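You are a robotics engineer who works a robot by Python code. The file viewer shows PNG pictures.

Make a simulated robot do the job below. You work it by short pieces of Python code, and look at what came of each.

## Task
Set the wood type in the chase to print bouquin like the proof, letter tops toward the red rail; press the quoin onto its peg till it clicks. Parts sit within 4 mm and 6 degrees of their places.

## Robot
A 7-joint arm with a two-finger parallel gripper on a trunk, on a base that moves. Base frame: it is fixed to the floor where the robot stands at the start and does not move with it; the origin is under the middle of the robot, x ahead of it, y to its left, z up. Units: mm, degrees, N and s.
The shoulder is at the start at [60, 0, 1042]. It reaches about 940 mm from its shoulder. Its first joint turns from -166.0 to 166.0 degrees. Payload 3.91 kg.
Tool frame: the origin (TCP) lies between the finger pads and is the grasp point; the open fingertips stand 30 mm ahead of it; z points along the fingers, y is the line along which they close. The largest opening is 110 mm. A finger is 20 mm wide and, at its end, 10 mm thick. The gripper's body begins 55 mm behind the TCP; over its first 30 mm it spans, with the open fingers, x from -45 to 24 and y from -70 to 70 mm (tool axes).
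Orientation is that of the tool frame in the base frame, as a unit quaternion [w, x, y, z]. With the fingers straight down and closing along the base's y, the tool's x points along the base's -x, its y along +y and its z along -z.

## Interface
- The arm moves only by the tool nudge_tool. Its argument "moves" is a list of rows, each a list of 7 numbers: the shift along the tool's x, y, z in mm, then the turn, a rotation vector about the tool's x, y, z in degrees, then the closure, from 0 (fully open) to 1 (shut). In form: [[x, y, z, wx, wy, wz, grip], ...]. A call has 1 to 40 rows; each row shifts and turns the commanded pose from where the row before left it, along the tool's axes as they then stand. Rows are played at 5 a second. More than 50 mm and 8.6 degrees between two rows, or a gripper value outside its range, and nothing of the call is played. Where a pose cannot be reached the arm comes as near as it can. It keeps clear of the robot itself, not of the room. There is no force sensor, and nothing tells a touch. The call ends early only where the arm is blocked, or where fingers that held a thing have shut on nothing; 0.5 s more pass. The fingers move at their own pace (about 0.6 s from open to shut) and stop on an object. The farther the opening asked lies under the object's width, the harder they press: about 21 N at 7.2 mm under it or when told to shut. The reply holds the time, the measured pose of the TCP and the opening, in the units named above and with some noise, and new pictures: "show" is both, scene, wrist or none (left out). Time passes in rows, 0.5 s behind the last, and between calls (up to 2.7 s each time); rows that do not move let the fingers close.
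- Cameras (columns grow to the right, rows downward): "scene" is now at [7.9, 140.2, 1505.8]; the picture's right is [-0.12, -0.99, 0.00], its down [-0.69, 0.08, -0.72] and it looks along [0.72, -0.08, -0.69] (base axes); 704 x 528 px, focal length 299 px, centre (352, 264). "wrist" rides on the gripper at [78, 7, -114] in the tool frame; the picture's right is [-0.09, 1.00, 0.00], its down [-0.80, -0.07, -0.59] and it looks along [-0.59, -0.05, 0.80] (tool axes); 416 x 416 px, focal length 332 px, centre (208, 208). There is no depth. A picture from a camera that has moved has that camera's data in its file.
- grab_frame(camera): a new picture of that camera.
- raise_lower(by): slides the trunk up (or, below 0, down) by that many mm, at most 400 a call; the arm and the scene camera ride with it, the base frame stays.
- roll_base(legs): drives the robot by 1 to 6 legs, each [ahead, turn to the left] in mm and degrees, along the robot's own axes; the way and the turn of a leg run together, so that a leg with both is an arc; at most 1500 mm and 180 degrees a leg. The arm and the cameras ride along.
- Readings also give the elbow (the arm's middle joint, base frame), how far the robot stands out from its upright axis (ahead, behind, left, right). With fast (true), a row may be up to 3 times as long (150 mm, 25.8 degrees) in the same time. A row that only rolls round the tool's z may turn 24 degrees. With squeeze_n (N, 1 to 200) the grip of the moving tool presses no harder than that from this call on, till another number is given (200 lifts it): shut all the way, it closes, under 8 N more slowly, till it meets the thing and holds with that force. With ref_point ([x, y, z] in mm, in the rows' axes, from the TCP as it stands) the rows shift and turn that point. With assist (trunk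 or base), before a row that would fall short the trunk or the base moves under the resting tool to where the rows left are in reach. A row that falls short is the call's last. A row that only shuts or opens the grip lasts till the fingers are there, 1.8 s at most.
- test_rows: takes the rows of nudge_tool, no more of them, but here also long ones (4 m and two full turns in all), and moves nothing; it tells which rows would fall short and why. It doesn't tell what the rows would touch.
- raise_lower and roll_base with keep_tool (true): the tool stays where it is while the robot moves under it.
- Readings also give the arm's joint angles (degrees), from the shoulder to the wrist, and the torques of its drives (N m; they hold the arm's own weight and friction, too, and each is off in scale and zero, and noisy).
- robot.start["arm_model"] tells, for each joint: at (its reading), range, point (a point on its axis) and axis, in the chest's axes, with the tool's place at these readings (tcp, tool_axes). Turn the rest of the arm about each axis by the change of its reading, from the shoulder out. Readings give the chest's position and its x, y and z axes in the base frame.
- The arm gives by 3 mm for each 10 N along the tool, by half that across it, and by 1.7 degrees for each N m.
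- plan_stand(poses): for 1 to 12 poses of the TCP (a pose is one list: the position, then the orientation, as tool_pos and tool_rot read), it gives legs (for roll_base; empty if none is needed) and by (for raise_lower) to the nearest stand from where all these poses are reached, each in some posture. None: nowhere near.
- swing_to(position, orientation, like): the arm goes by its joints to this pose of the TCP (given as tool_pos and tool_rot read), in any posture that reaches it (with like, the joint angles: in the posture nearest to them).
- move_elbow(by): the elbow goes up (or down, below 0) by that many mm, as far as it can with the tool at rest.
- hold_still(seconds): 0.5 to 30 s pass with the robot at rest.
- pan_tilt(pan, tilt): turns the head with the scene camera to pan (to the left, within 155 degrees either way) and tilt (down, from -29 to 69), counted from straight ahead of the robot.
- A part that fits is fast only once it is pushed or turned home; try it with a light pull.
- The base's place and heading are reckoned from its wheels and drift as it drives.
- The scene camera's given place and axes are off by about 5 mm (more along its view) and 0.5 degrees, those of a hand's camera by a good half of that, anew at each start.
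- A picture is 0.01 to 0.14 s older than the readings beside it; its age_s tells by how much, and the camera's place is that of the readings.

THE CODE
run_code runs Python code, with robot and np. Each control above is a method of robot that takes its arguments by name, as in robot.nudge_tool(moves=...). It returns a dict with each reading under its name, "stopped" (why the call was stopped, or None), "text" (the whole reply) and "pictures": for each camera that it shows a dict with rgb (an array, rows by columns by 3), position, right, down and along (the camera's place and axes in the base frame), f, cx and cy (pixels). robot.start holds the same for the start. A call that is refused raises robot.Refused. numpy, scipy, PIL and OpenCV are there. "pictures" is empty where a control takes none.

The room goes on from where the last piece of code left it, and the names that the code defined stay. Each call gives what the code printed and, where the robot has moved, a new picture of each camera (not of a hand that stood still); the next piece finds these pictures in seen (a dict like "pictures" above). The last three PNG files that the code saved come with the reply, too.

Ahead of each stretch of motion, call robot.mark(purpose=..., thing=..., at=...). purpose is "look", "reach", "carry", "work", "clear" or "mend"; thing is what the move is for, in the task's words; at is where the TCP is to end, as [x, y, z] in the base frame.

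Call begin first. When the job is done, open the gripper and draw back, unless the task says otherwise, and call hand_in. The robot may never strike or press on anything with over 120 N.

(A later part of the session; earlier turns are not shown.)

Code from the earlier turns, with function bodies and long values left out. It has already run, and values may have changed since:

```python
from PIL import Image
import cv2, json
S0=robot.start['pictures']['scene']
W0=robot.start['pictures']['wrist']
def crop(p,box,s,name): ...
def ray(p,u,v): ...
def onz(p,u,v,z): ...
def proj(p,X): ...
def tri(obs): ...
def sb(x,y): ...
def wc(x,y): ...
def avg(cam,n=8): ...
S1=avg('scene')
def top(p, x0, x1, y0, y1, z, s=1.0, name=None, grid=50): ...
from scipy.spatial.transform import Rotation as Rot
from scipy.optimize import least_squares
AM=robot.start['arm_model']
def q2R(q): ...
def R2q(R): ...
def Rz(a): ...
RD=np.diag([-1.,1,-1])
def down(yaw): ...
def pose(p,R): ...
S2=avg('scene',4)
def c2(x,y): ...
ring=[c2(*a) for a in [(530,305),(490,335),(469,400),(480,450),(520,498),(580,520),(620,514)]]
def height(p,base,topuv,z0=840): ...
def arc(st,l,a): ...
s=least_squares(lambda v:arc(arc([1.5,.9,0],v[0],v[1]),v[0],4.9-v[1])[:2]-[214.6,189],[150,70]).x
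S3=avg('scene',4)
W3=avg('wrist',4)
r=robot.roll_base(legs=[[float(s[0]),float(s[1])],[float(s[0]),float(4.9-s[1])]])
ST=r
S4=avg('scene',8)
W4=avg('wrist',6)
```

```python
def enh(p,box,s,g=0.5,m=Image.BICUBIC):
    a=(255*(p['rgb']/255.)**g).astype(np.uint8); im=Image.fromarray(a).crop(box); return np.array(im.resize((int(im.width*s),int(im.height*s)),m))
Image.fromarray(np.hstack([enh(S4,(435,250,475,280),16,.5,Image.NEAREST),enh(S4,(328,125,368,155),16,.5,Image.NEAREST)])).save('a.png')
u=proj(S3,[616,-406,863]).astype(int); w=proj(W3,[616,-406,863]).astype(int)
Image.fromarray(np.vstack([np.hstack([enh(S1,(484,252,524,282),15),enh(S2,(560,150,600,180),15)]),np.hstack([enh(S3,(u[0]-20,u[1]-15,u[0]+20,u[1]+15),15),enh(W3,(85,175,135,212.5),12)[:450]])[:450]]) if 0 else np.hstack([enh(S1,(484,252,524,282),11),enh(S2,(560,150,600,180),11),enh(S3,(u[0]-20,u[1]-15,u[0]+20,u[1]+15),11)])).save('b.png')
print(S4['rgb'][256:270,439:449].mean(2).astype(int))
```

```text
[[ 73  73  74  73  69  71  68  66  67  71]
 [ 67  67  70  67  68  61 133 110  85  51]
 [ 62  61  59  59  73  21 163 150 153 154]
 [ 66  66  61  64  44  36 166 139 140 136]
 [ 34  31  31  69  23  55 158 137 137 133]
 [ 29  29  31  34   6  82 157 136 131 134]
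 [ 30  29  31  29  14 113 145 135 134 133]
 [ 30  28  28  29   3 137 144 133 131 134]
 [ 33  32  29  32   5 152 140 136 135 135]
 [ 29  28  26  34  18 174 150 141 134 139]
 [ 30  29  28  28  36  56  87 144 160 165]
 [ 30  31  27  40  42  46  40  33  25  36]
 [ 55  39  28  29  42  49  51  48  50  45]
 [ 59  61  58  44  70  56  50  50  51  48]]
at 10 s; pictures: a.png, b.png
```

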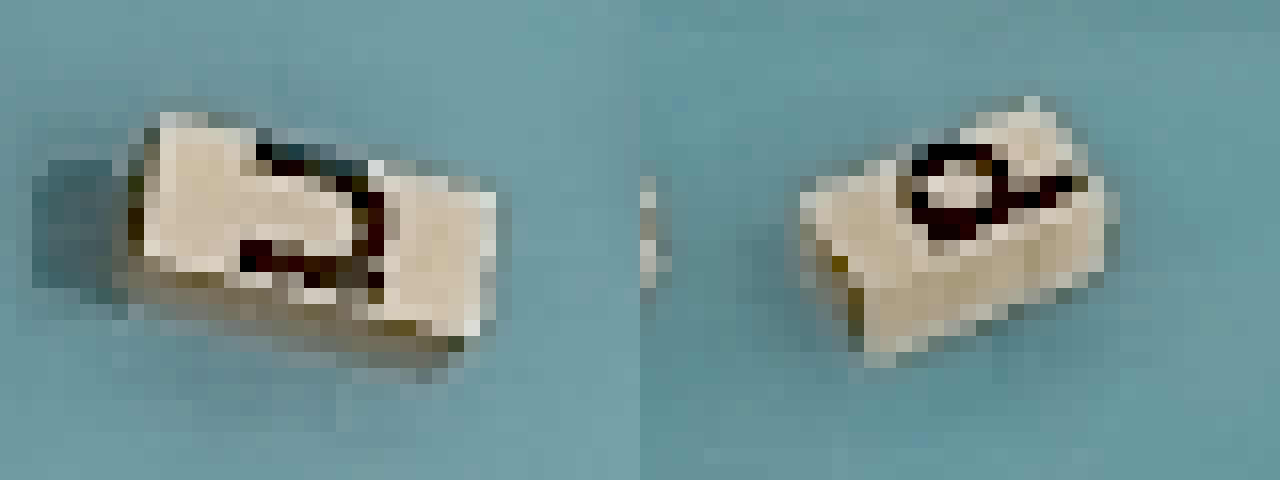

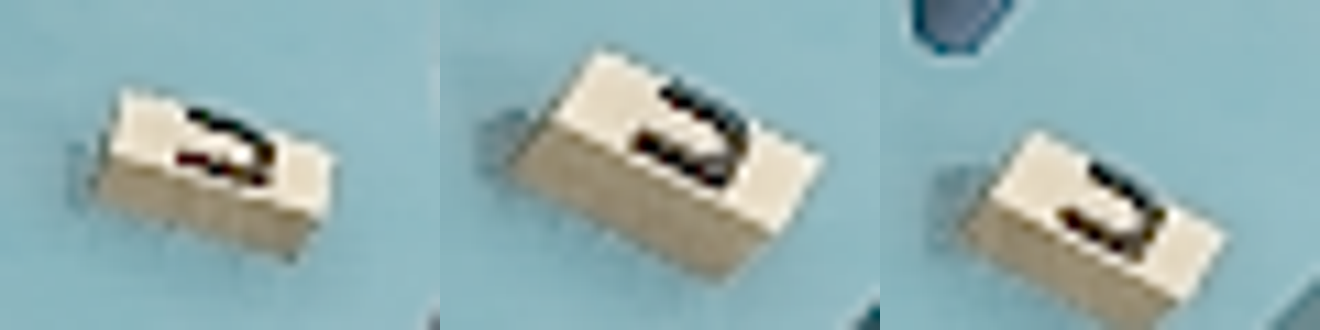

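```python
def a4(x,y): return (S4,255+x/10,120+y/10)
def b4(x,y): return (S4,395+x/7,135+y/7)
def a2(x,y): return (S2,180+x/6,40+y/6)
def b2(x,y): return (S2,360+x/5,10+y/5)
for n,o in [('F tl',[b4(349,854),b2(90,739)]),('F br',[b4(492,951),b2(191,787)]),('plateFL',[b4(626,720),b2(294,651),(W4,249.5,52)]),('redFL',[b4(706,748),b2(344,659),(W4,228.5,40)]),('cardNL',[b4(334,647),b2(91,624)]),('peg',[b2(763,731),(W4,23,22),wc(568,316)]),('A tl',[a4(208,208),a2(185,134)]),('A tr',[a4(384,184),a2(296,123)]),('pin',[(S4,299.5,206),a2(195,286)]),('cardtop',[(W4,335,108),b2(203,393)])]:
    print(n,tri(o))
tops=dict(A=[a4(208,208),a4(384,184),a4(396,258),a4(216,282)],B=[a4(590,112),a4(741,166),a4(698,232),a4(546,173)],C=[a4(826,176),a4(978,110),a4(1025,170),a4(870,236)],I=[a4(393,469),a4(452,470),a4(445,621),a4(384,621)],F=[b4(349,854),b4(498,885),b4(492,951),b4(340,918)],G=[b2(1073,722),b2(1175,772),b2(1149,806),b2(1047,755)],O=[b2(924,467),b2(974,469),b2(990,533),b2(936,531)])
for k,v in tops.items():
    P=np.array([onz(*a,866) for a in v]); e1=(P[1]-P[0]+P[2]-P[3])/2; e2=(P[3]-P[0]+P[2]-P[1])/2
    print(k,P.mean(0),[(round(np.linalg.norm(e),1),round(np.degrees(np.arctan2(e[1],e[0])),1)) for e in (e1,e2)])
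Image.fromarray(enh(W3,(85,175,135,215),16,.7)).save('a.png')

from scipy.spatial.transform import Slerp
from scipy.interpolate import PchipInterpolator
def yawof(R): return np.degrees(np.arctan2(-R[0,1],R[1,1]))
def tiltof(R):
    M=down(yawof(R)).T@R; return np.degrees(np.arctan2(M[0,2],M[2,2]))
def ori(yaw,tilt=0): return down(yaw)@Rot.from_euler('y',tilt,degrees=True).as_matrix()
def cur(): return np.array(ST['tool_pos'],float),q2R(ST['tool_rot'])
GR=0.0
def gw(w): return float(np.clip(1-w/110.,0,1))
def plan(wps,v=42,w=7.8,acc=14,start=None,vend=None):
    # wps: (x,y,z,yaw,tilt,grip); smooth monotone spline, eased ends
    p0,R0=start if start is not None else cur()
    K=np.array([[*p0,yawof(R0),tiltof(R0),GR]]+[list(a) for a in wps],float)
    seg=lambda D:np.maximum(np.linalg.norm(D[:,:3],axis=1),np.linalg.norm(D[:,3:5],axis=1)*v/w)
    t=np.r_[0,np.cumsum(np.maximum(seg(np.diff(K,axis=0)),1e-3))]
    F=PchipInterpolator(t,K)(np.linspace(0,t[-1],2000)); s=np.r_[0,np.cumsum(seg(np.diff(F,axis=0))+1e-9)]
    n=1
    while True:
        i=np.arange(n); st=np.minimum(v,np.minimum((i+1)*acc,(n-i)*(vend or acc)))
        if st.sum()>=s[-1]: break
        n+=1
    ss=np.cumsum(st)*s[-1]/st.sum()
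    P=np.stack([np.interp(ss,s,F[:,j]) for j in range(6)],1)
    rows=[];p,R=p0,R0
    for a in P:
        Rn=ori(a[3],a[4]); rows.append([float(x) for x in [*(R.T@(a[:3]-p)),*np.degrees(Rot.from_matrix(R.T@Rn).as_rotvec()),np.clip(a[5],0,1)]]); p,R=a[:3],Rn
    return rows,P
def state(r):
    R=q2R(r['tool_rot']); print('t',r['time'],'pos',r['tool_pos'],'yaw %.2f tilt %.2f side %.2f'%(yawof(R),tiltof(R),np.degrees(np.arcsin(R[2,1]))),'w',r['width'],'stopped',r['stopped'],'\n  q',r['joint angles'],'tau',r['joint torques'],'\n  chest',r['chest position'],'elbow',r['elbow'],'base',r['robot x, y, heading'])
def play(rows,**kw):
    global ST,GR
    r=robot.nudge_tool(moves=rows,**kw); ST=r; GR=rows[-1][6]; state(r)
    if r['stopped']: print(r['text'])
    return r
def go(wps,kw={},**k):
    rows,P=plan(wps,**k); assert len(rows)<=40,len(rows); return play(rows,**kw)
rows,P=plan([(575,25,1075,-1,0,gw(85)),(570,111,950,-1,0,gw(85)),(570,111,880,-1,0,gw(85))]); print(robot.test_rows(moves=rows)['text'])
```

```text
F tl (array([568.4, 137.3, 865.4]), [array([ 0.5, -0.2]), array([-0.5,  0.3])])
F br (array([532.7,  84.9, 872.7]), [array([ 1. , -0.4]), array([-0.9,  0.6])])
plateFL (array([652.5,  23.7, 851.9]), [array([ 0.8, -0.6]), array([0.4, 1.1]), array([2.4, 0.7])])
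redFL (array([636.5,  -2.1, 863.5]), [array([ 0.8, -0.4]), array([0.7, 1.1]), array([3.3, 1.1])])
cardNL (array([672. , 140.2, 846.7]), [array([ 0.4, -0.2]), array([-0.3,  0.3])])
peg (array([ 610.9, -232. ,  867.8]), [array([ 4.1, -1.8]), array([9., 2.]), array([-0.1, -3. ])])
A tl (array([901. , 681.8, 876.8]), [array([ 0.9, -0.5]), array([-0.9,  0.5])])
A tr (array([926.7, 631.7, 869.3]), [array([ 0.8, -0.5]), array([-0.8,  0.5])])
pin (array([ 548.4,  499.3, 1054.6]), [array([ 0.9, -0.5]), array([-0.9,  0.5])])
cardtop (array([678.8,  93.9, 983.6]), [array([2.2, 1.3]), array([0.7, 0.8])])
A [903.3 656.9 866. ] [(np.float64(57.5), np.float64(-71.4)), (np.float64(32.5), np.float64(-160.9))]
B [945.8 552.5 866. ] [(np.float64(56.4), np.float64(-108.0)), (np.float64(30.9), np.float64(163.3))]
C [958.  461.2 866. ] [(np.float64(57.8), np.float64(-51.6)), (np.float64(30.4), np.float64(-142.2))]
I [784.1 591.8 866. ] [(np.float64(18.4), np.float64(-82.4)), (np.float64(58.6), np.float64(-169.9))]
F [550.8 112.  866. ] [(np.float64(56.7), np.float64(-95.3)), (np.float64(27.8), np.float64(174.4))]
G [ 598.4 -401.   866. ] [(np.float64(55.1), np.float64(-123.7)), (np.float64(30.9), np.float64(142.4))]
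O [ 793.  -356.2  866. ] [(np.float64(29.8), np.float64(-88.3)), (np.float64(53.2), np.float64(178.2))]
every row is in reach
at 10 s; pictures: scene, wrist, a.png
```

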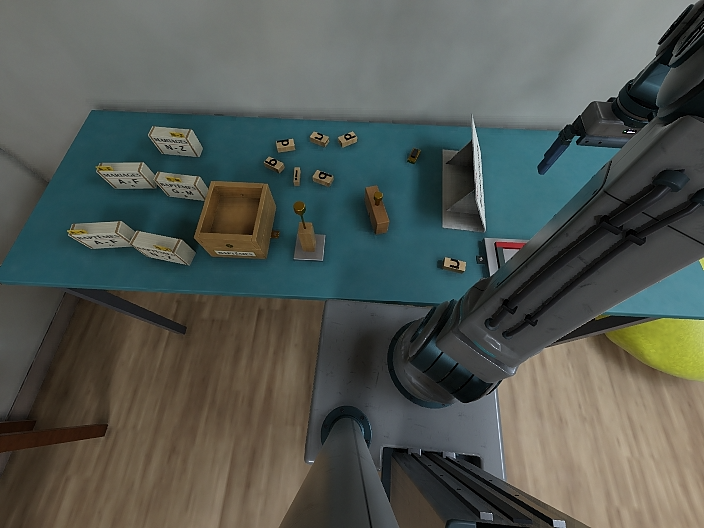

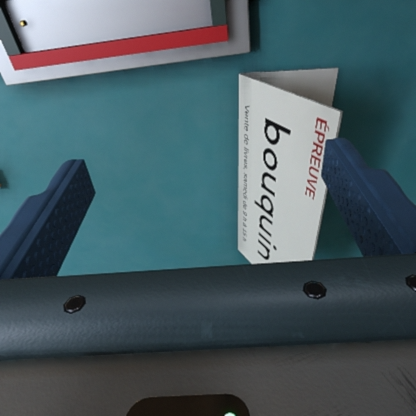

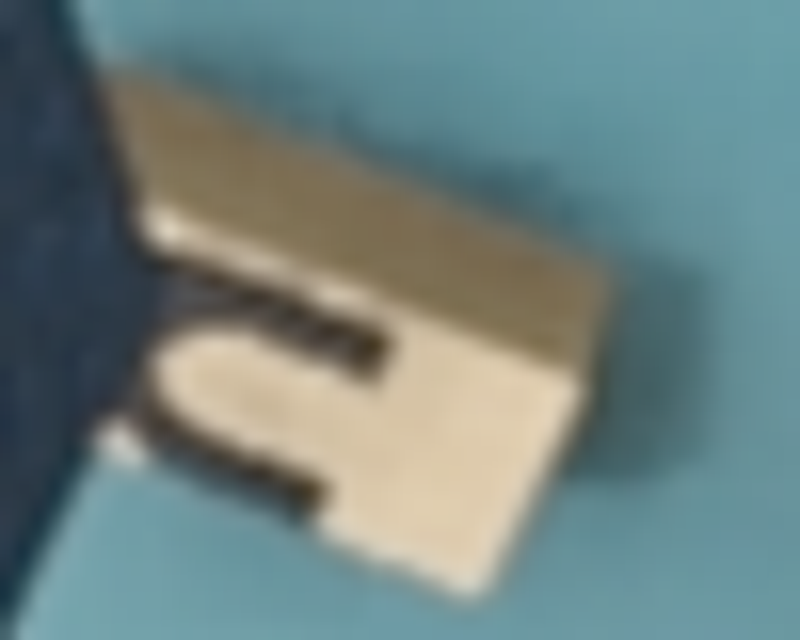

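```python
rows,P=plan([(565,35,1050,-4,0,gw(90)),(551,112,950,-5,0,gw(85)),(551,112,880,-5,0,gw(85))]); print(robot.test_rows(moves=rows)['text'])
robot.mark(purpose='reach',thing='wood type n',at=[551,112,885])
go([(565,35,1050,-4,0,gw(90))])
V={}
def shot(name,n=5):
    p=avg('wrist',n); p['tp']=np.array(ST['tool_pos']); p['tR']=q2R(ST['tool_rot']); p['w']=ST['width']; V[name]=p; return p
p=shot('F1'); crop(p,(0,0,416,280),3,'a.png')
```

```text
every row is in reach
t 12.3 pos [563.9, 34.3, 1048.7] yaw -3.78 tilt -0.01 side -0.23 w 91.4 stopped None 
  q [29.2, 9.1, -2.0, 137.1, 0.3, 33.6, -24.4] tau [-0.29, -13.15, 0.66, -5.83, 0.12, -0.02, -0.07] 
  chest [218.7, 182.4, 1155.5] elbow [364.8, 142.3, 1525.2] base [219.2, 181.8, 3.4]
at 12 s; pictures: scene, wrist, a.png
```

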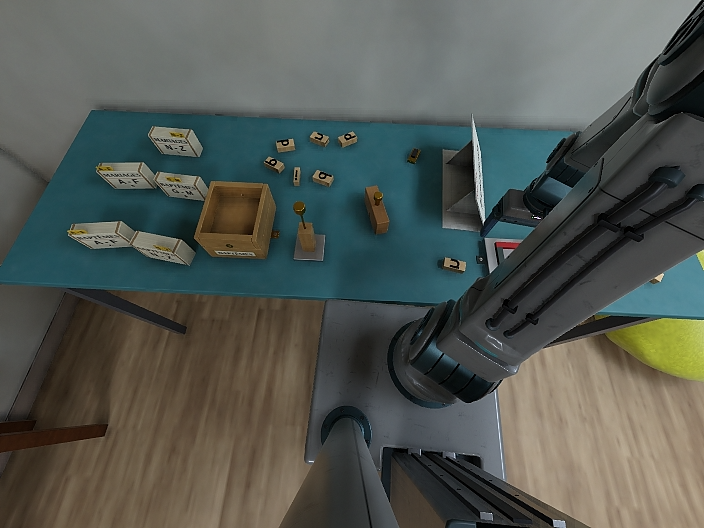

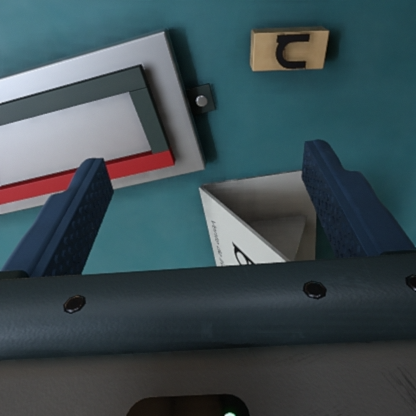

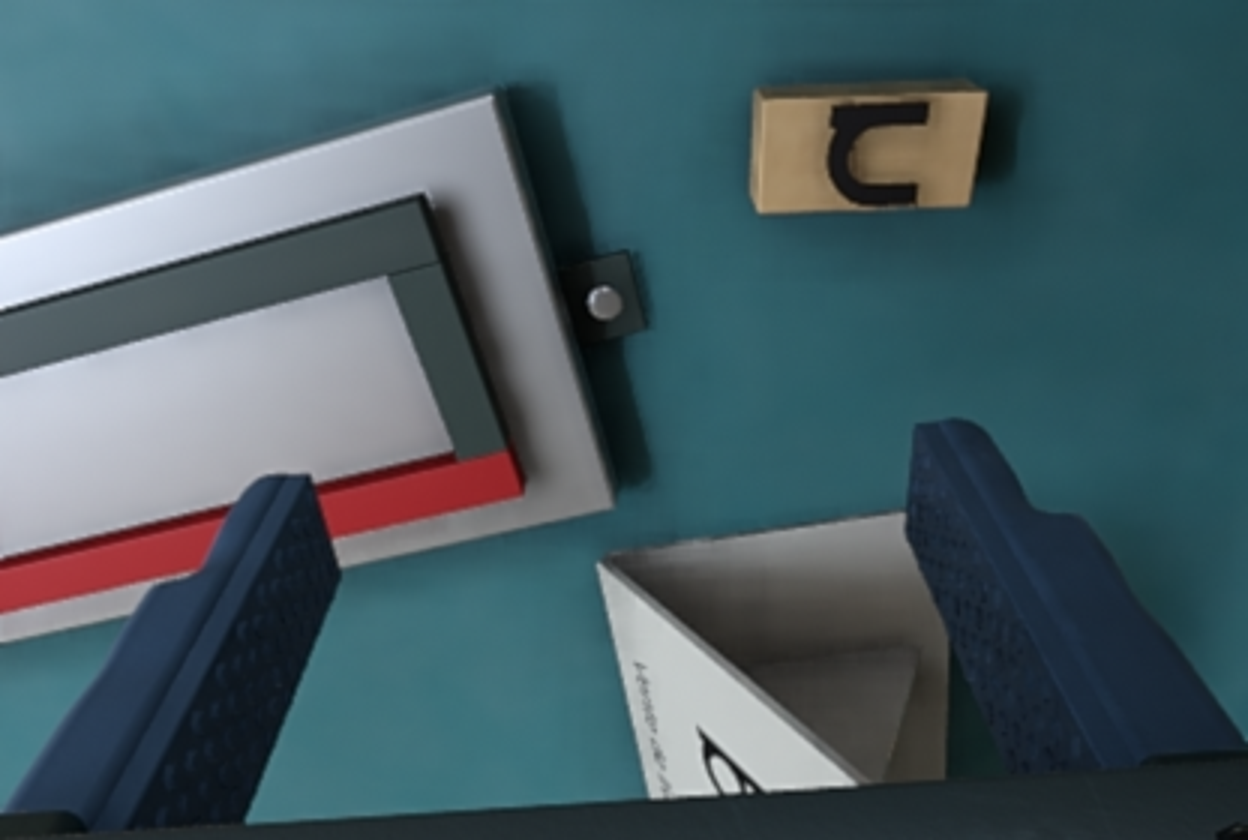

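```python
def f1(x,y): return (V['F1'],x/3,y/3)
print(tri([f1(613,506),(W4,249.5,52)]),tri([f1(524,494),(W4,228.5,40)]))
print(tri([f1(613,506),(W4,249.5,52),b4(626,720)]),tri([f1(524,494),(W4,228.5,40),b4(706,748)]))
for a,b in [((970,206),(349,854)),((758,214),(498,885)),((763,97),(492,951)),((988,91),(340,918))]: print(tri([f1(*a),b4(*b)]))
for z in (860,866,872):
    P=np.array([onz(*f1(*a),z) for a in [(970,206),(758,214),(763,97),(988,91)]]); e1=(P[1]-P[0]+P[2]-P[3])/2; e2=(P[3]-P[0]+P[2]-P[1])/2
    print(P.mean(0),[(round(np.linalg.norm(e),1),round(np.degrees(np.arctan2(e[1],e[0])),1)) for e in (e1,e2)])
```

```text
(array([646.2,  17.8, 877.6]), [array([0.2, 0.1]), array([-0.2, -0.1])]) (array([630.5,  -7.5, 890.5]), [array([ 0., -0.]), array([-0., -0.])])
(array([655.2,  19.9, 849.6]), [array([ 3.9, -6.1]), array([-1. ,  2.7]), array([ 1.7, -0.8])]) (array([638.9,  -6.8, 862.3]), [array([ 4.8, -6.6]), array([-0.6,  3.2]), array([ 2.3, -0.7])])
(array([576.3, 134.7, 850.2]), [array([-0.5, -1. ]), array([-0.1, -0.3])])
(array([572.8,  74.2, 843.3]), [array([0.6, 0.9]), array([0.2, 0.3])])
(array([541. ,  78. , 848.3]), [array([1.3, 1.8]), array([0.4, 0.6])])
(array([546.7, 137.9, 851.9]), [array([-0.1, -0.2]), array([-0., -0.])])
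[556.2 104.  860. ] [(np.float64(60.4), np.float64(-97.0)), (np.float64(29.7), np.float64(173.4))]
[554.8 102.9 866. ] [(np.float64(59.2), np.float64(-97.0)), (np.float64(29.1), np.float64(173.4))]
[553.4 101.7 872. ] [(np.float64(58.0), np.float64(-97.0)), (np.float64(28.5), np.float64(173.4))]
at 12 s; pictures: none, as the robot has not moved
```

```python
np.set_printoptions(precision=3,suppress=True)
for p in (W0,W3,W4,V['F1'],S4): print({a:b for a,b in p.items() if a not in('rgb','tR')})
from scipy.ndimage import map_coordinates, gaussian_filter
def samp(img,uv): return np.stack([map_coordinates(img[...,c],[uv[...,1]-.5,uv[...,0]-.5],order=1,mode='nearest') for c in range(3)],-1)
def edgepts(p,a,b,n=20,rng=4):
    img=p['rgb'].astype(float); a=np.array(a,float);b=np.array(b,float); d=(b-a)/np.linalg.norm(b-a); nn=np.array([-d[1],d[0]]); out=[]
    s=np.arange(-rng,rng+.01,.1)
    for t in np.linspace(0,1,n):
        c=a+(b-a)*t
        f=lambda s:np.mean([samp(img,c+k*d+s[:,None]*nn) for k in (-2,-1,0,1,2)],0)
        g=np.linalg.norm(f(s+.7)-f(s-.7),axis=1); i=g.argmax(); m=(np.abs(s-s[i])<1.2); w=np.maximum(g[m]-.5*g[i],0); out.append(c+nn*(w@s[m])/w.sum())
    return np.array(out)
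def straight(P):
    c=P.mean(0); u,s,vt=np.linalg.svd(P-c); return np.round((P-c)@vt[1]*np.sign(vt[1][1]),2)
print(straight(edgepts(W3,(50,122),(410,57),16,5)))
print(straight(edgepts(S2,(30,44),(570,49),16,4)))
print(straight(edgepts(S2,(30,206),(550,208),16,3)))
crop(W4,(0,0,416,280),3,'a.png');crop(W3,(0,0,416,280),3,'b.png')
```

```text
{'position': array([ 330. , -228.9, 1300.4]), 'right': array([ 0.089,  0.996, -0.   ]), 'down': array([ 0.801, -0.072,  0.595]), 'along': array([ 0.592, -0.053, -0.804]), 'f': 332.4, 'cx': 208.0, 'cy': 208.0, 'age_s': 0.026}
{'position': array([ 330.3, -229.8, 1298.5]), 'right': array([ 0.087,  0.996, -0.001]), 'down': array([ 0.801, -0.07 ,  0.595]), 'along': array([ 0.593, -0.053, -0.804]), 'f': 332.4, 'cx': 208.0, 'cy': 208.0, 'age_s': 0.04}
{'position': array([ 559.5,  -28.1, 1300.5]), 'right': array([ 0.031,  1.   , -0.   ]), 'down': array([ 0.803, -0.025,  0.596]), 'along': array([ 0.595, -0.018, -0.803]), 'f': 332.4, 'cx': 208.0, 'cy': 208.0, 'age_s': 0.042}
{'position': array([ 486.9,   46.8, 1160.9]), 'right': array([ 0.152,  0.988, -0.004]), 'down': array([ 0.795, -0.121,  0.595]), 'along': array([ 0.587, -0.093, -0.804]), 'f': 332.4, 'cx': 208.0, 'cy': 208.0, 'age_s': 0.044, 'tp': array([ 563.9,   34.3, 1048.7]), 'w': 91.4}
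{'position': array([ 192.6,  336.2, 1589.2]), 'right': array([ 0.143, -0.99 ,  0.   ]), 'down': array([-0.904, -0.13 , -0.407]), 'along': array([ 0.403,  0.058, -0.913]), 'f': 298.7, 'cx': 352.0, 'cy': 264.0, 'age_s': 0.029}
[ 0.02 -0.3   0.06  0.11  0.08  0.05  0.09  0.05 -0.   -0.05  0.07 -0.11
 -0.08 -0.03  0.02  0.03]
[-0.54 -0.71  3.05 -0.37 -0.54 -0.45 -0.31 -0.55  0.25 -0.12 -0.16  0.06
 -0.11 -0.1   0.4   0.18]
[ 0.07  0.2   0.02 -0.11 -0.03 -0.09 -0.16  0.13  0.02 -0.04 -0.05 -0.23
 -0.19  0.27  0.14  0.05]
at 12 s; pictures: a.png, b.png
```

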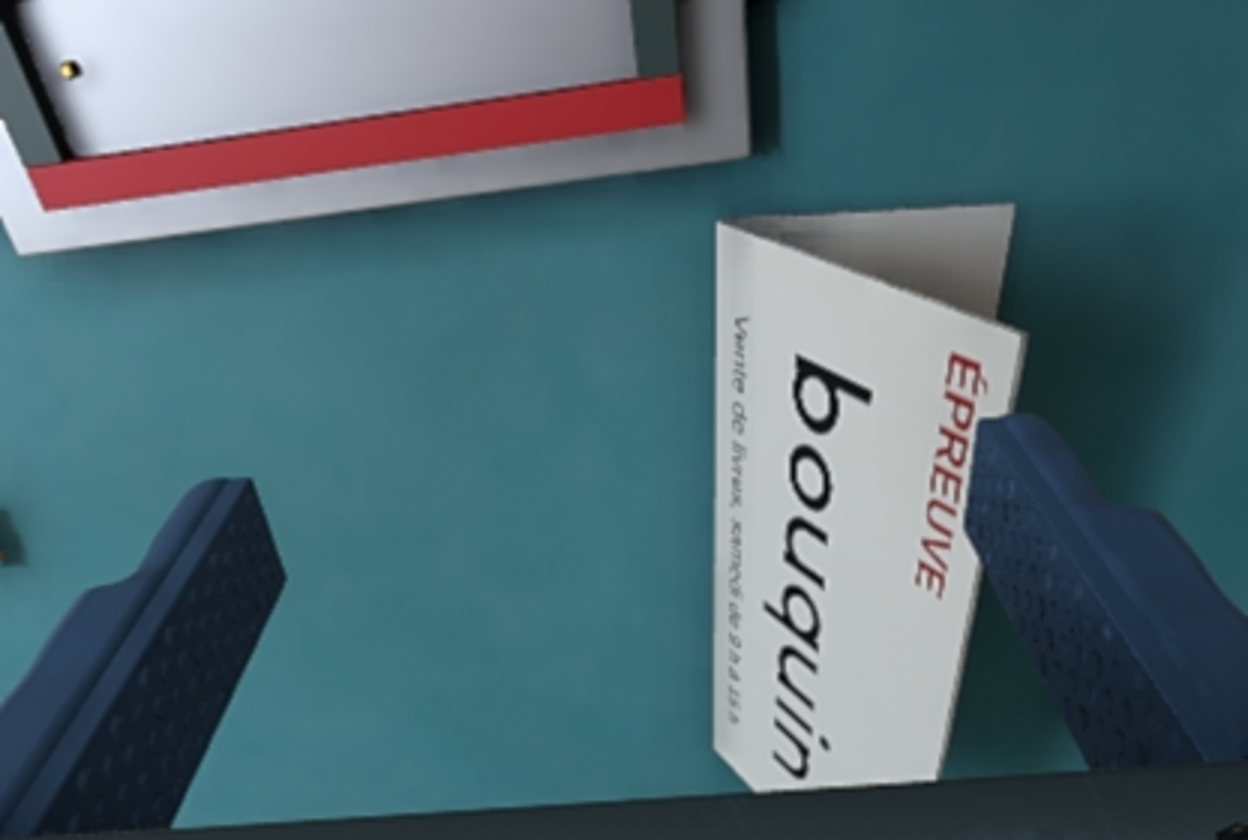

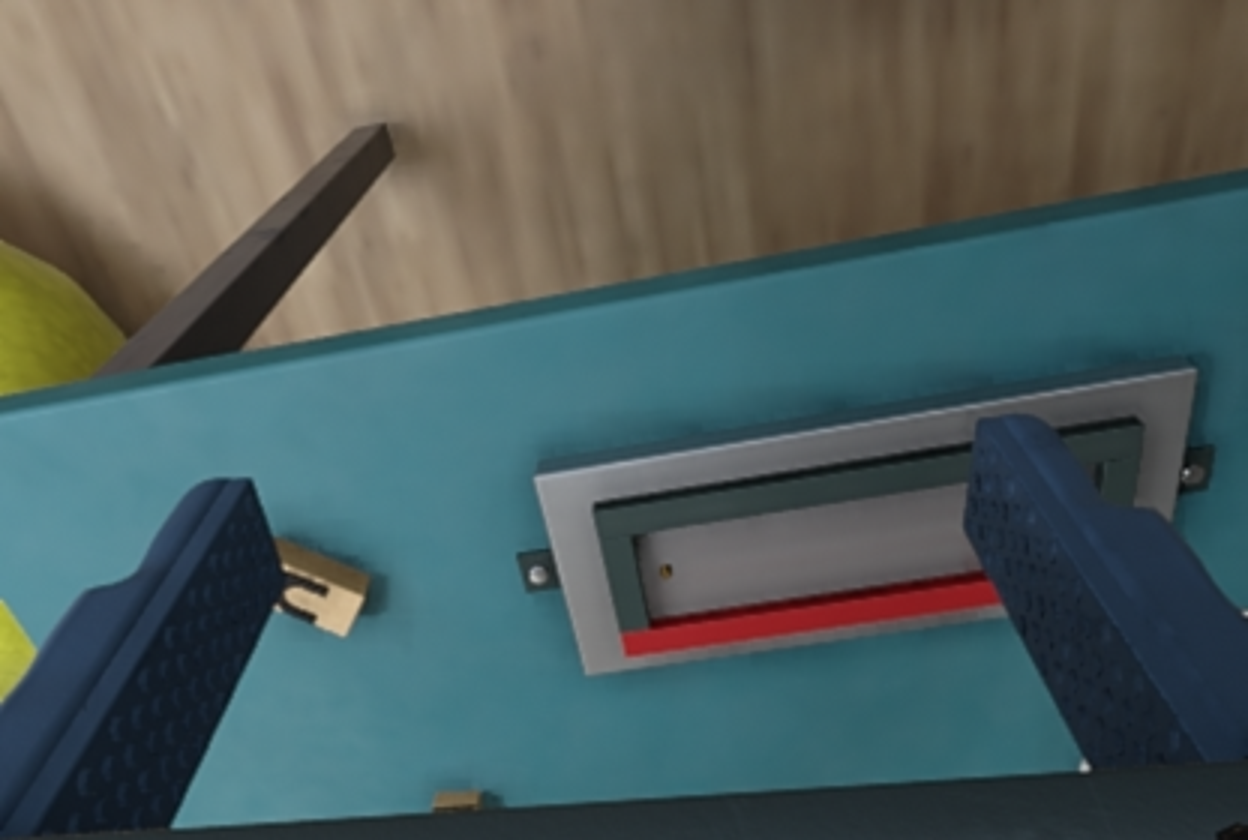

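```python
np.set_printoptions(precision=2,suppress=True)
def CR(p):
    M=np.stack([p['right'],p['down'],p['along']],1); u,s,vt=np.linalg.svd(M); return u@vt
def corr(p,c,od=None):
    M=CR(p); o=p['position']+M@c[:3]; M=M@Rot.from_rotvec(np.radians(c[3:6])).as_matrix()
    if od is not None: Z=Rz(od[2]); o=Z@(o-[600,0,0])+[600+od[0],od[1],0]; M=Z@M
    q=dict(p); q.update(position=o,right=M[:,0],down=M[:,1],along=M[:,2],f=p['f']*(1+(c[6]/100 if len(c)>6 else 0))); return q
# wrist camera in the tool frame (as given)
Ms=[];os_=[]
for p,tp,tR in [(W0,robot.start['tool_pos'],q2R(robot.start['tool_rot'])),(V['F1'],V['F1']['tp'],V['F1']['tR'])]:
    Ms.append(tR.T@CR(p)); os_.append(tR.T@(p['position']-tp))
print(os_); M=np.mean(Ms,0); WT=dict(position=np.mean(os_,0),right=M[:,0],down=M[:,1],along=M[:,2],f=332.4,cx=208.,cy=208.)
for w in (109.9,91.4): print([proj(WT,[x,y*w/2,30])*3 for y in (-1,1) for x in (10,-10)])
def w3(x,y): return (W3,x/3,y/3)
def w4(x,y): return (W4,x/3,y/3)
OBS={'plFL':[b4(626,720),b2(294,651),w4(750,155),f1(613,506),sb(317,491)],
'redFL':[b4(706,748),b2(344,659),w4(685,121),f1(524,494),sb(361,492)],
'plFR':[b2(830,655),w4(20,255),w3(587,675),sb(766,426)],
'redFR':[b2(803,661),w4(46,211),w3(626,657),sb(748,435)],
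'plNL':[b2(313,827),w3(1196,369),f1(494,94),sb(366,644)],
'plNR':[b2(885,828),w3(536,476),sb(860,562)],
'scrL':[b4(601,868),b2(275,750),f1(604,303),w3(1192,474),sb(316,578)],
'scrR':[b2(869,752),w3(539,575),sb(827,500)],
'inFL':[f1(456,459),w4(638,79),b2(378,682),b4(752,786)],
'cardNL':[b4(334,647),b2(91,624),w4(1015,204)],
'cardNR':[f1(597,565),w4(717,222),b4(633,678)],
'F0':[f1(970,206),b4(349,854),b2(90,739)],'F1':[f1(758,214),b4(498,885),b2(195,756)],'F2':[f1(763,97),b4(492,951),b2(191,787)],'F3':[f1(988,91),b4(340,918),b2(82,773)],
'A0':[a4(208,208),a2(185,134)],'A1':[a4(384,184),a2(296,123)],'C1':[a4(978,110),a2(667,74)],'G0':[b2(1073,722),w3(347,637)],'G3':[b2(1047,755),w3(366,598)]}
FING=[((10,-54.95,30),(251,478)),((-10,-54.95,30),(287,577)),((10,54.95,30),(977,420)),((-10,54.95,30),(963,528)),((10,-45.7,30),(310,474)),((-10,-45.7,30),(341,572)),((10,45.7,30),(915,424)),((-10,45.7,30),(905,531))]
names=list(OBS); X0=np.array([tri(OBS[n])[0] for n in names])
def res(v):
    cs,cw,od=v[:7],v[7:14],v[14:17]; hw=v[17]; X=v[18:].reshape(-1,3); r=[]; cache={}
    for n,x in zip(names,X):
        for p,u,vv in OBS[n]:
            if id(p) not in cache: cache[id(p)]=corr(p,cw if p['cx']==208 else cs,od if any(p is a for a in (S0,S1,S2,S3,W0,W3)) else None)
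            r+=list((proj(cache[id(p)],x)-[u,vv])/.4)
    c=corr(WT,cw)
    for P,uv in FING: r+=list((proj(c,[P[0]/10*hw,P[1],P[2]])-np.array(uv)/3)/1.)
    return np.r_[r,cs/[4,4,6,.5,.5,.5,.7],cw/[2.5,2.5,3.5,.3,.3,.3,.7],od/[8,8,1]]
s=least_squares(res,np.r_[np.zeros(17),10,X0.ravel()],loss='soft_l1'); sd=np.sqrt(np.diag(np.linalg.inv(s.jac.T@s.jac)))
print(s.cost,s.x[:7],s.x[7:14],s.x[14:18]); print(s.fun[-33:-17])
for n,x,e in zip(names,s.x[18:].reshape(-1,3),sd[18:].reshape(-1,3)): print(n,x,e)
CS,CW,OD0=s.x[:7],s.x[7:14],s.x[14:17]
```

```text
[array([  76.7,    8.3, -113.3]), array([  77.64,    6.94, -112.24])]
[array([267.55, 455.93]), array([302.78, 561.8 ]), array([971.77, 398.51]), array([957.36, 512.25])]
[array([324.84, 451.25]), array([356.16, 557.76]), array([910.45, 403.51]), array([900.51, 516.55])]
16.33324043095367 [ 0.82  1.86 -3.72  0.19  0.74 -0.48 -0.48] [ 0.15 -3.31  5.68  0.08  0.24 -0.01 -0.4 ] [2.14 0.26 0.41 9.21]
[ 0.23 -0.12 -0.31  0.06  0.12 -0.02 -0.03 -0.41  0.28 -0.35  0.11  0.36
 -0.24  0.31 -0.26  0.05]
plFL [644.33  19.47 874.93] [1.56 0.75 2.16]
redFL [630.07  -5.94 885.36] [1.36 0.76 1.87]
plFR [ 673.37 -276.99  876.31] [1.68 1.81 2.25]
redFR [ 654.35 -254.26  887.01] [1.52 1.63 2.13]
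plNL [523.39   8.11 873.1 ] [0.83 0.68 2.18]
plNR [ 552.   -288.49  875.97] [1.76 1.68 2.6 ]
scrL [583.07  26.3  862.85] [1.29 0.7  2.44]
scrR [ 614.03 -295.84  865.67] [2.27 1.88 2.96]
inFL [615.6  -23.49 885.25] [1.32 0.84 1.96]
cardNL [669.04 131.67 861.36] [1.77 0.91 2.71]
cardNR [672.48   9.1  863.56] [1.72 0.84 2.43]
F0 [567.76 127.49 876.08] [1.04 0.6  2.13]
F1 [560.99  71.55 877.68] [1.05 0.49 2.38]
F2 [532.48  74.21 883.37] [0.86 0.49 2.81]
F3 [540.46 130.07 877.59] [0.89 0.66 2.33]
A0 [901.6  676.29 877.51] [5.93 3.3  5.72]
A1 [926.31 625.36 872.  ] [6.21 3.11 5.81]
C1 [992.28 438.18 871.12] [6.6  2.2  5.65]
G0 [ 634.36 -398.16  880.38] [3.14 2.86 3.77]
G3 [ 615.17 -384.89  874.08] [2.76 2.58 3.46]
at 12 s; pictures: none, as the robot has not moved
```

```python
for i in range(3): print(robot.grab_frame(camera='wrist')['pictures']['wrist']['position'])
robot.mark(purpose='reach',thing='wood type n',at=[550,101,902])
go([(552,92,990,-6.5,0,gw(80)),(550.5,101,945,-7,0,gw(76))])
p=shot('F2'); print(p['tR'].T@(p['position']-p['tp'])); crop(p,(0,0,416,280),3,'a.png')
S5=avg('scene',6); crop(S5,(420,150,704,320),4.5,'b.png')
```

```text
[ 486.9   46.8 1160.9]
[ 486.9   46.8 1160.9]
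[ 486.9   46.8 1160.9]
t 14.0 pos [551.8, 102.1, 943.8] yaw -7.22 tilt -0.10 side 0.24 w 75.5 stopped None 
  q [20.5, 23.6, -0.1, 146.3, 1.3, 10.1, -11.3] tau [-0.33, -17.08, 1.11, -2.89, 0.02, 0.11, -0.06] 
  chest [218.8, 182.5, 1155.5] elbow [455.8, 133.0, 1486.5] base [219.2, 181.8, 3.4]
[  79.47    7.91 -114.61]
at 14 s; pictures: scene, wrist, a.png, b.png
```

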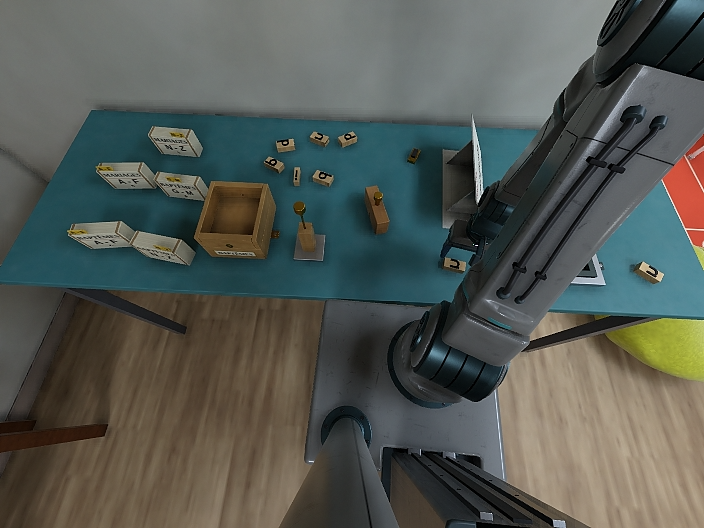

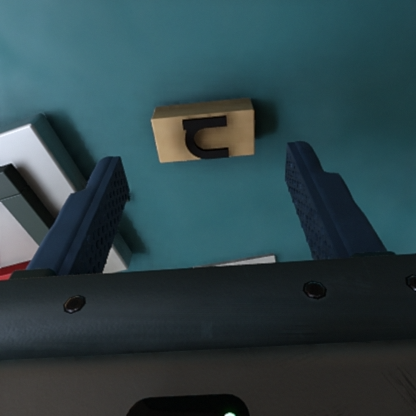

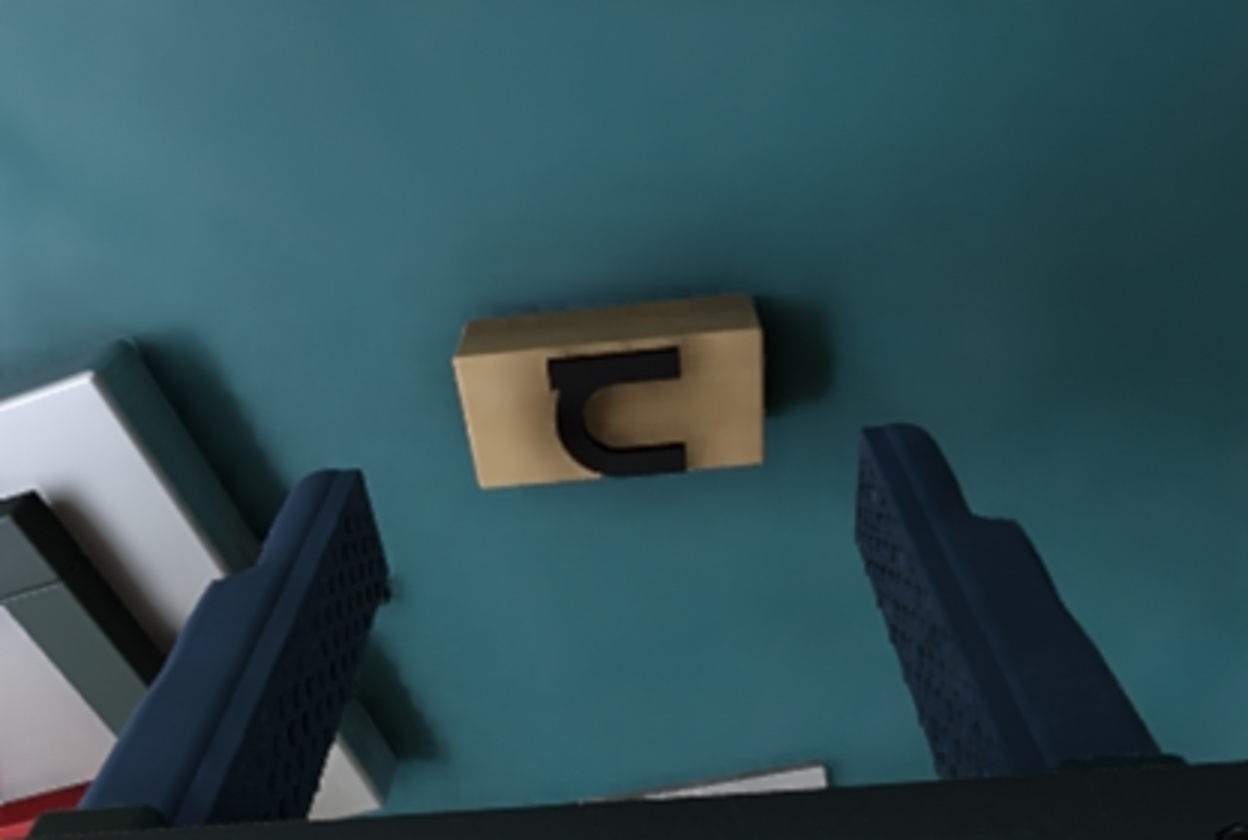

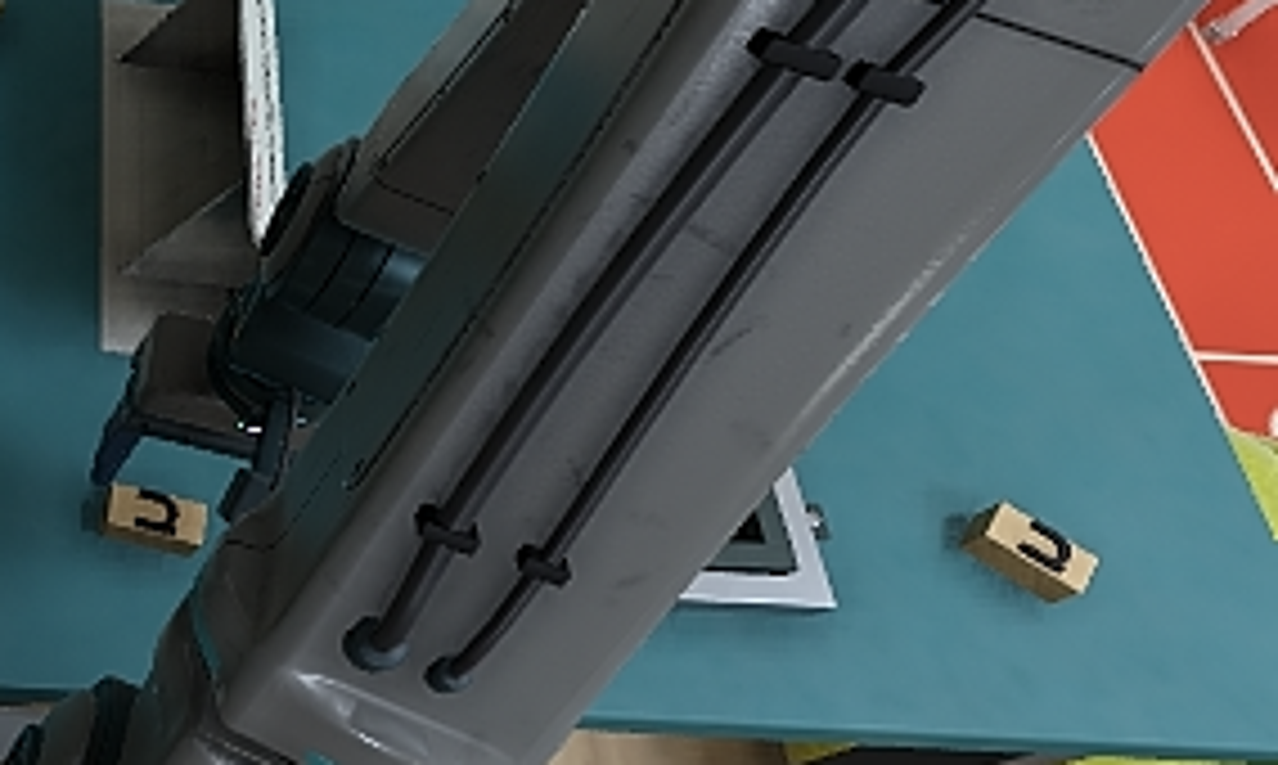

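```python
def fk(q,r):
    Rr=np.eye(3); t=np.zeros(3)
    for a,a0,pt,ax in zip(q,AM['at'],AM['point'],AM['axis']):
        Rj=Rot.from_rotvec(np.radians(a-a0)*np.array(ax)/np.linalg.norm(ax)).as_matrix(); pt=np.array(pt); t=t+Rr@(pt-Rj@pt); Rr=Rr@Rj
    C=np.array(r['chest axes']).T
    return np.array(r['chest position'])+C@(Rr@AM['tcp']+t), C@Rr@np.array(AM['tool_axes']).T
print(fk(ST['joint angles'],ST)[0],ST['tool_pos'])
WT['position']=np.array([78,7.4,-113.6]); MT=np.mean([p['tR'].T@CR(p) for p in V.values()]+[RD.T@CR(W0)],0); WT.update(right=MT[:,0],down=MT[:,1],along=MT[:,2]); MT=CR(WT)
def fuse(p,tp):
    R=CR(p)@MT.T; p['R']=R; p['T']=(p['position']-R@WT['position']+np.array(tp))/2
for k in V: fuse(V[k],V[k]['tp'])
V['W4']=W4; W4['w']=109.9; fuse(W4,[639.1,-29.6,1187.0]); V['W3']=W3; W3['w']=109.9; fuse(W3,[407.7,-236.9,1185.2])
def shot(name,n=5):
    p=avg('wrist',n); p['tp']=np.array(ST['tool_pos']); p['tR']=q2R(ST['tool_rot']); p['w']=ST['width']; fuse(p,p['tp']); V[name]=p; return p
def cam(T,R,cw=None):
    c=corr(WT,CW if cw is None else cw); q=dict(c); q['position']=T+R@c['position']
    for k in('right','down','along'): q[k]=R@c[k]
    return q
def vcam(p,cw=None,d=np.zeros(6)):
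    q=cam(p['T']+d[:3],Rot.from_rotvec(np.radians(d[3:])).as_matrix()@p['R'],cw); q['rgb']=p['rgb']; return q
def boxpts(x0,x1,y0,y1,z0,z1): return np.array([[x,y,z] for x in(x0,x1) for y in(y0,y1) for z in(z0,z1)],float)
def hullmask(m,uv): cv2.fillConvexPoly(m,cv2.convexHull(np.round(uv).astype(np.int32)),1)
def fmask(p,dil=7):
    m=np.zeros((416,416),np.uint8); c=corr(WT,CW); h=p['w']/2
    for sg in(1,-1):
        hullmask(m,proj(c,boxpts(-10,10,sg*h,sg*(h+10),-50,30))); hullmask(m,proj(c,boxpts(-10,10,sg*h,sg*(h+17),-50,2)))
    hullmask(m,np.array([[0,268],[416,244],[416,416],[0,416]]))
    return cv2.dilate(m,np.ones((dil,dil),np.uint8))
def xf(P,x,y,yaw,z=0): return np.array(P,float)@Rz(yaw).T+[x,y,z]
def boxedges(x0,x1,y0,y1,z0,z1):
    c=[(x0,y0),(x1,y0),(x1,y1),(x0,y1)]; N=[(0,-1,0),(1,0,0),(0,1,0),(-1,0,0)]; E=[];NN=[]
    for i in range(4): E.append([(*c[i],z1),(*c[(i+1)%4],z1)]); NN.append([N[i],(0,0,1)])
    for i in range(4): E.append([(*c[i],z0),(*c[(i+1)%4],z0)]); NN.append([N[i],N[i]])
    for i in range(4): E.append([(*c[i],z0),(*c[i],z1)]); NN.append([N[i],N[i-1]])
    return np.array(E,float),np.array(NN,float)
def visible(E,NN,o,th=.08):
    d=o-E.mean(1); d/=np.linalg.norm(d,axis=1)[:,None]; return np.where((np.einsum('ijk,ik->ij',NN,d)>th).any(1))[0]
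def measure(c,E,idx,mask=None,rng=3,step=4,thr=10):
    img=c['rgb'].astype(float); H,W=img.shape[:2]; I=[];U=[]; s=np.arange(-rng,rng+.01,.1)
    for e in idx:
        P=E[e][0]+np.linspace(0,1,400)[:,None]*(E[e][1]-E[e][0]); P=P[(P-c['position'])@c['along']>30]
        if len(P)<2: continue
        uv=proj(c,P); uv=uv[(uv>5).all(1)&(uv[:,0]<W-5)&(uv[:,1]<H-5)]
        if len(uv)<2: continue
        a,b=uv[0],uv[-1]; l=np.linalg.norm(b-a)
        if l<7: continue
        d=(b-a)/l; nn=np.array([-d[1],d[0]])
        C=a+d*np.linspace(3,l-3,int(min(24,max(2,(l-6)/step+1))))[:,None]
        if mask is not None: C=C[mask[C[:,1].astype(int),C[:,0].astype(int)]==0]
        if not len(C): continue
        f=lambda s:np.mean([samp(img,C[:,None]+k*d+s[None,:,None]*nn) for k in (-1,0,1)],0)
        G=np.linalg.norm(f(s+.6)-f(s-.6),axis=2)
        for cc,g in zip(C,G):
            i=g.argmax()
            if g[i]<thr or i<2 or i>len(s)-3: continue
            m=np.abs(s-s[i])<1.2; w=np.maximum(g[m]-.6*g[i],0); I.append(e);U.append(cc+nn*(w@s[m])/w.sum())
    return np.array(I,int),np.array(U).reshape(-1,2)
def eres(c,E,I,U):
    M=np.stack([c['right'],c['down'],c['along']],1); A=(E[I,0]-c['position'])@M; B=(E[I,1]-c['position'])@M; n=np.cross(A,B); n/=np.linalg.norm(n[:,:2],axis=1)[:,None]
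    return n[:,0]*(U[:,0]-c['cx'])+n[:,1]*(U[:,1]-c['cy'])+n[:,2]*c['f']
def draw(c,Es,name,box=(0,0,416,280),s=3,U=None):
    im=Image.fromarray(c['rgb']).crop(box); im=np.array(im.resize((int(im.width*s),int(im.height*s)),Image.BICUBIC))
    for E,col in zip(Es,[(0,255,0),(255,0,255),(255,255,0),(0,255,255)]*4):
        for e in E:
            P=e[0]+np.linspace(0,1,50)[:,None]*(e[1]-e[0]); P=P[(P-c['position'])@c['along']>30]
            if len(P)<2: continue
            uv=((proj(c,P[[0,-1]])-box[:2])*s-.5)*16; cv2.line(im,tuple(int(a) for a in uv[0]),tuple(int(a) for a in uv[1]),col,1,cv2.LINE_AA,4)
    if U is not None:
        for u in U: cv2.circle(im,tuple(int(a) for a in (u-box[:2])*s),1,(255,128,0),-1)
    Image.fromarray(im).save(name)
# model: chase frame x toward the red rail, y to the left
PR=dict(zt=859.,cx=599.,cy=-134.5,cyaw=5.6,iw=58.,il=215.,rw=16.,rh=10.,pw=122.,pl=298.,ph=16.,bl=56.,bw=28.5,bh=20.,Fx=550.5,Fy=100.8,Fyaw=-97.)
def chase(P,pre='c'):
    z=P['ph']; a,b=P['iw']/2,P['il']/2; r=P['rw']
    E1,N1=boxedges(-P['pw']/2,P['pw']/2,-P['pl']/2,P['pl']/2,0,z); E2,N2=boxedges(-a-r,a+r,-b-r,b+r,z,z+P['rh']); E3,N3=boxedges(-a,a,-b,b,z,z+P['rh']); N3[...,:2]*=-1
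    return xf(np.r_[E1[:4],E2[:8],E3[:8]],P[pre+'x'],P[pre+'y'],P[pre+'yaw'],P['zt']),xf(np.r_[N1[:4],N2[:8],N3[:8]],0,0,P[pre+'yaw'])
def block(P,k,wk='bw'):
    E,N=boxedges(-P['bl']/2,P['bl']/2,-P[wk]/2,P[wk]/2,0,P['bh']); return xf(E,P[k+'x'],P[k+'y'],P[k+'yaw'],P['zt']),xf(N,0,0,P[k+'yaw'])
for k,n in (('F1','a.png'),('F2','b.png'),('W4','c.png')):
    c=vcam(V[k]); Es=[]
    for E,N in (chase(PR),block(PR,'F')): Es.append(E[visible(E,N,c['position'])])
    draw(c,Es,n)
```

```text
[551.25 101.68 945.63] [551.8, 102.1, 943.8]
at 14 s; pictures: a.png, b.png, c.png
```

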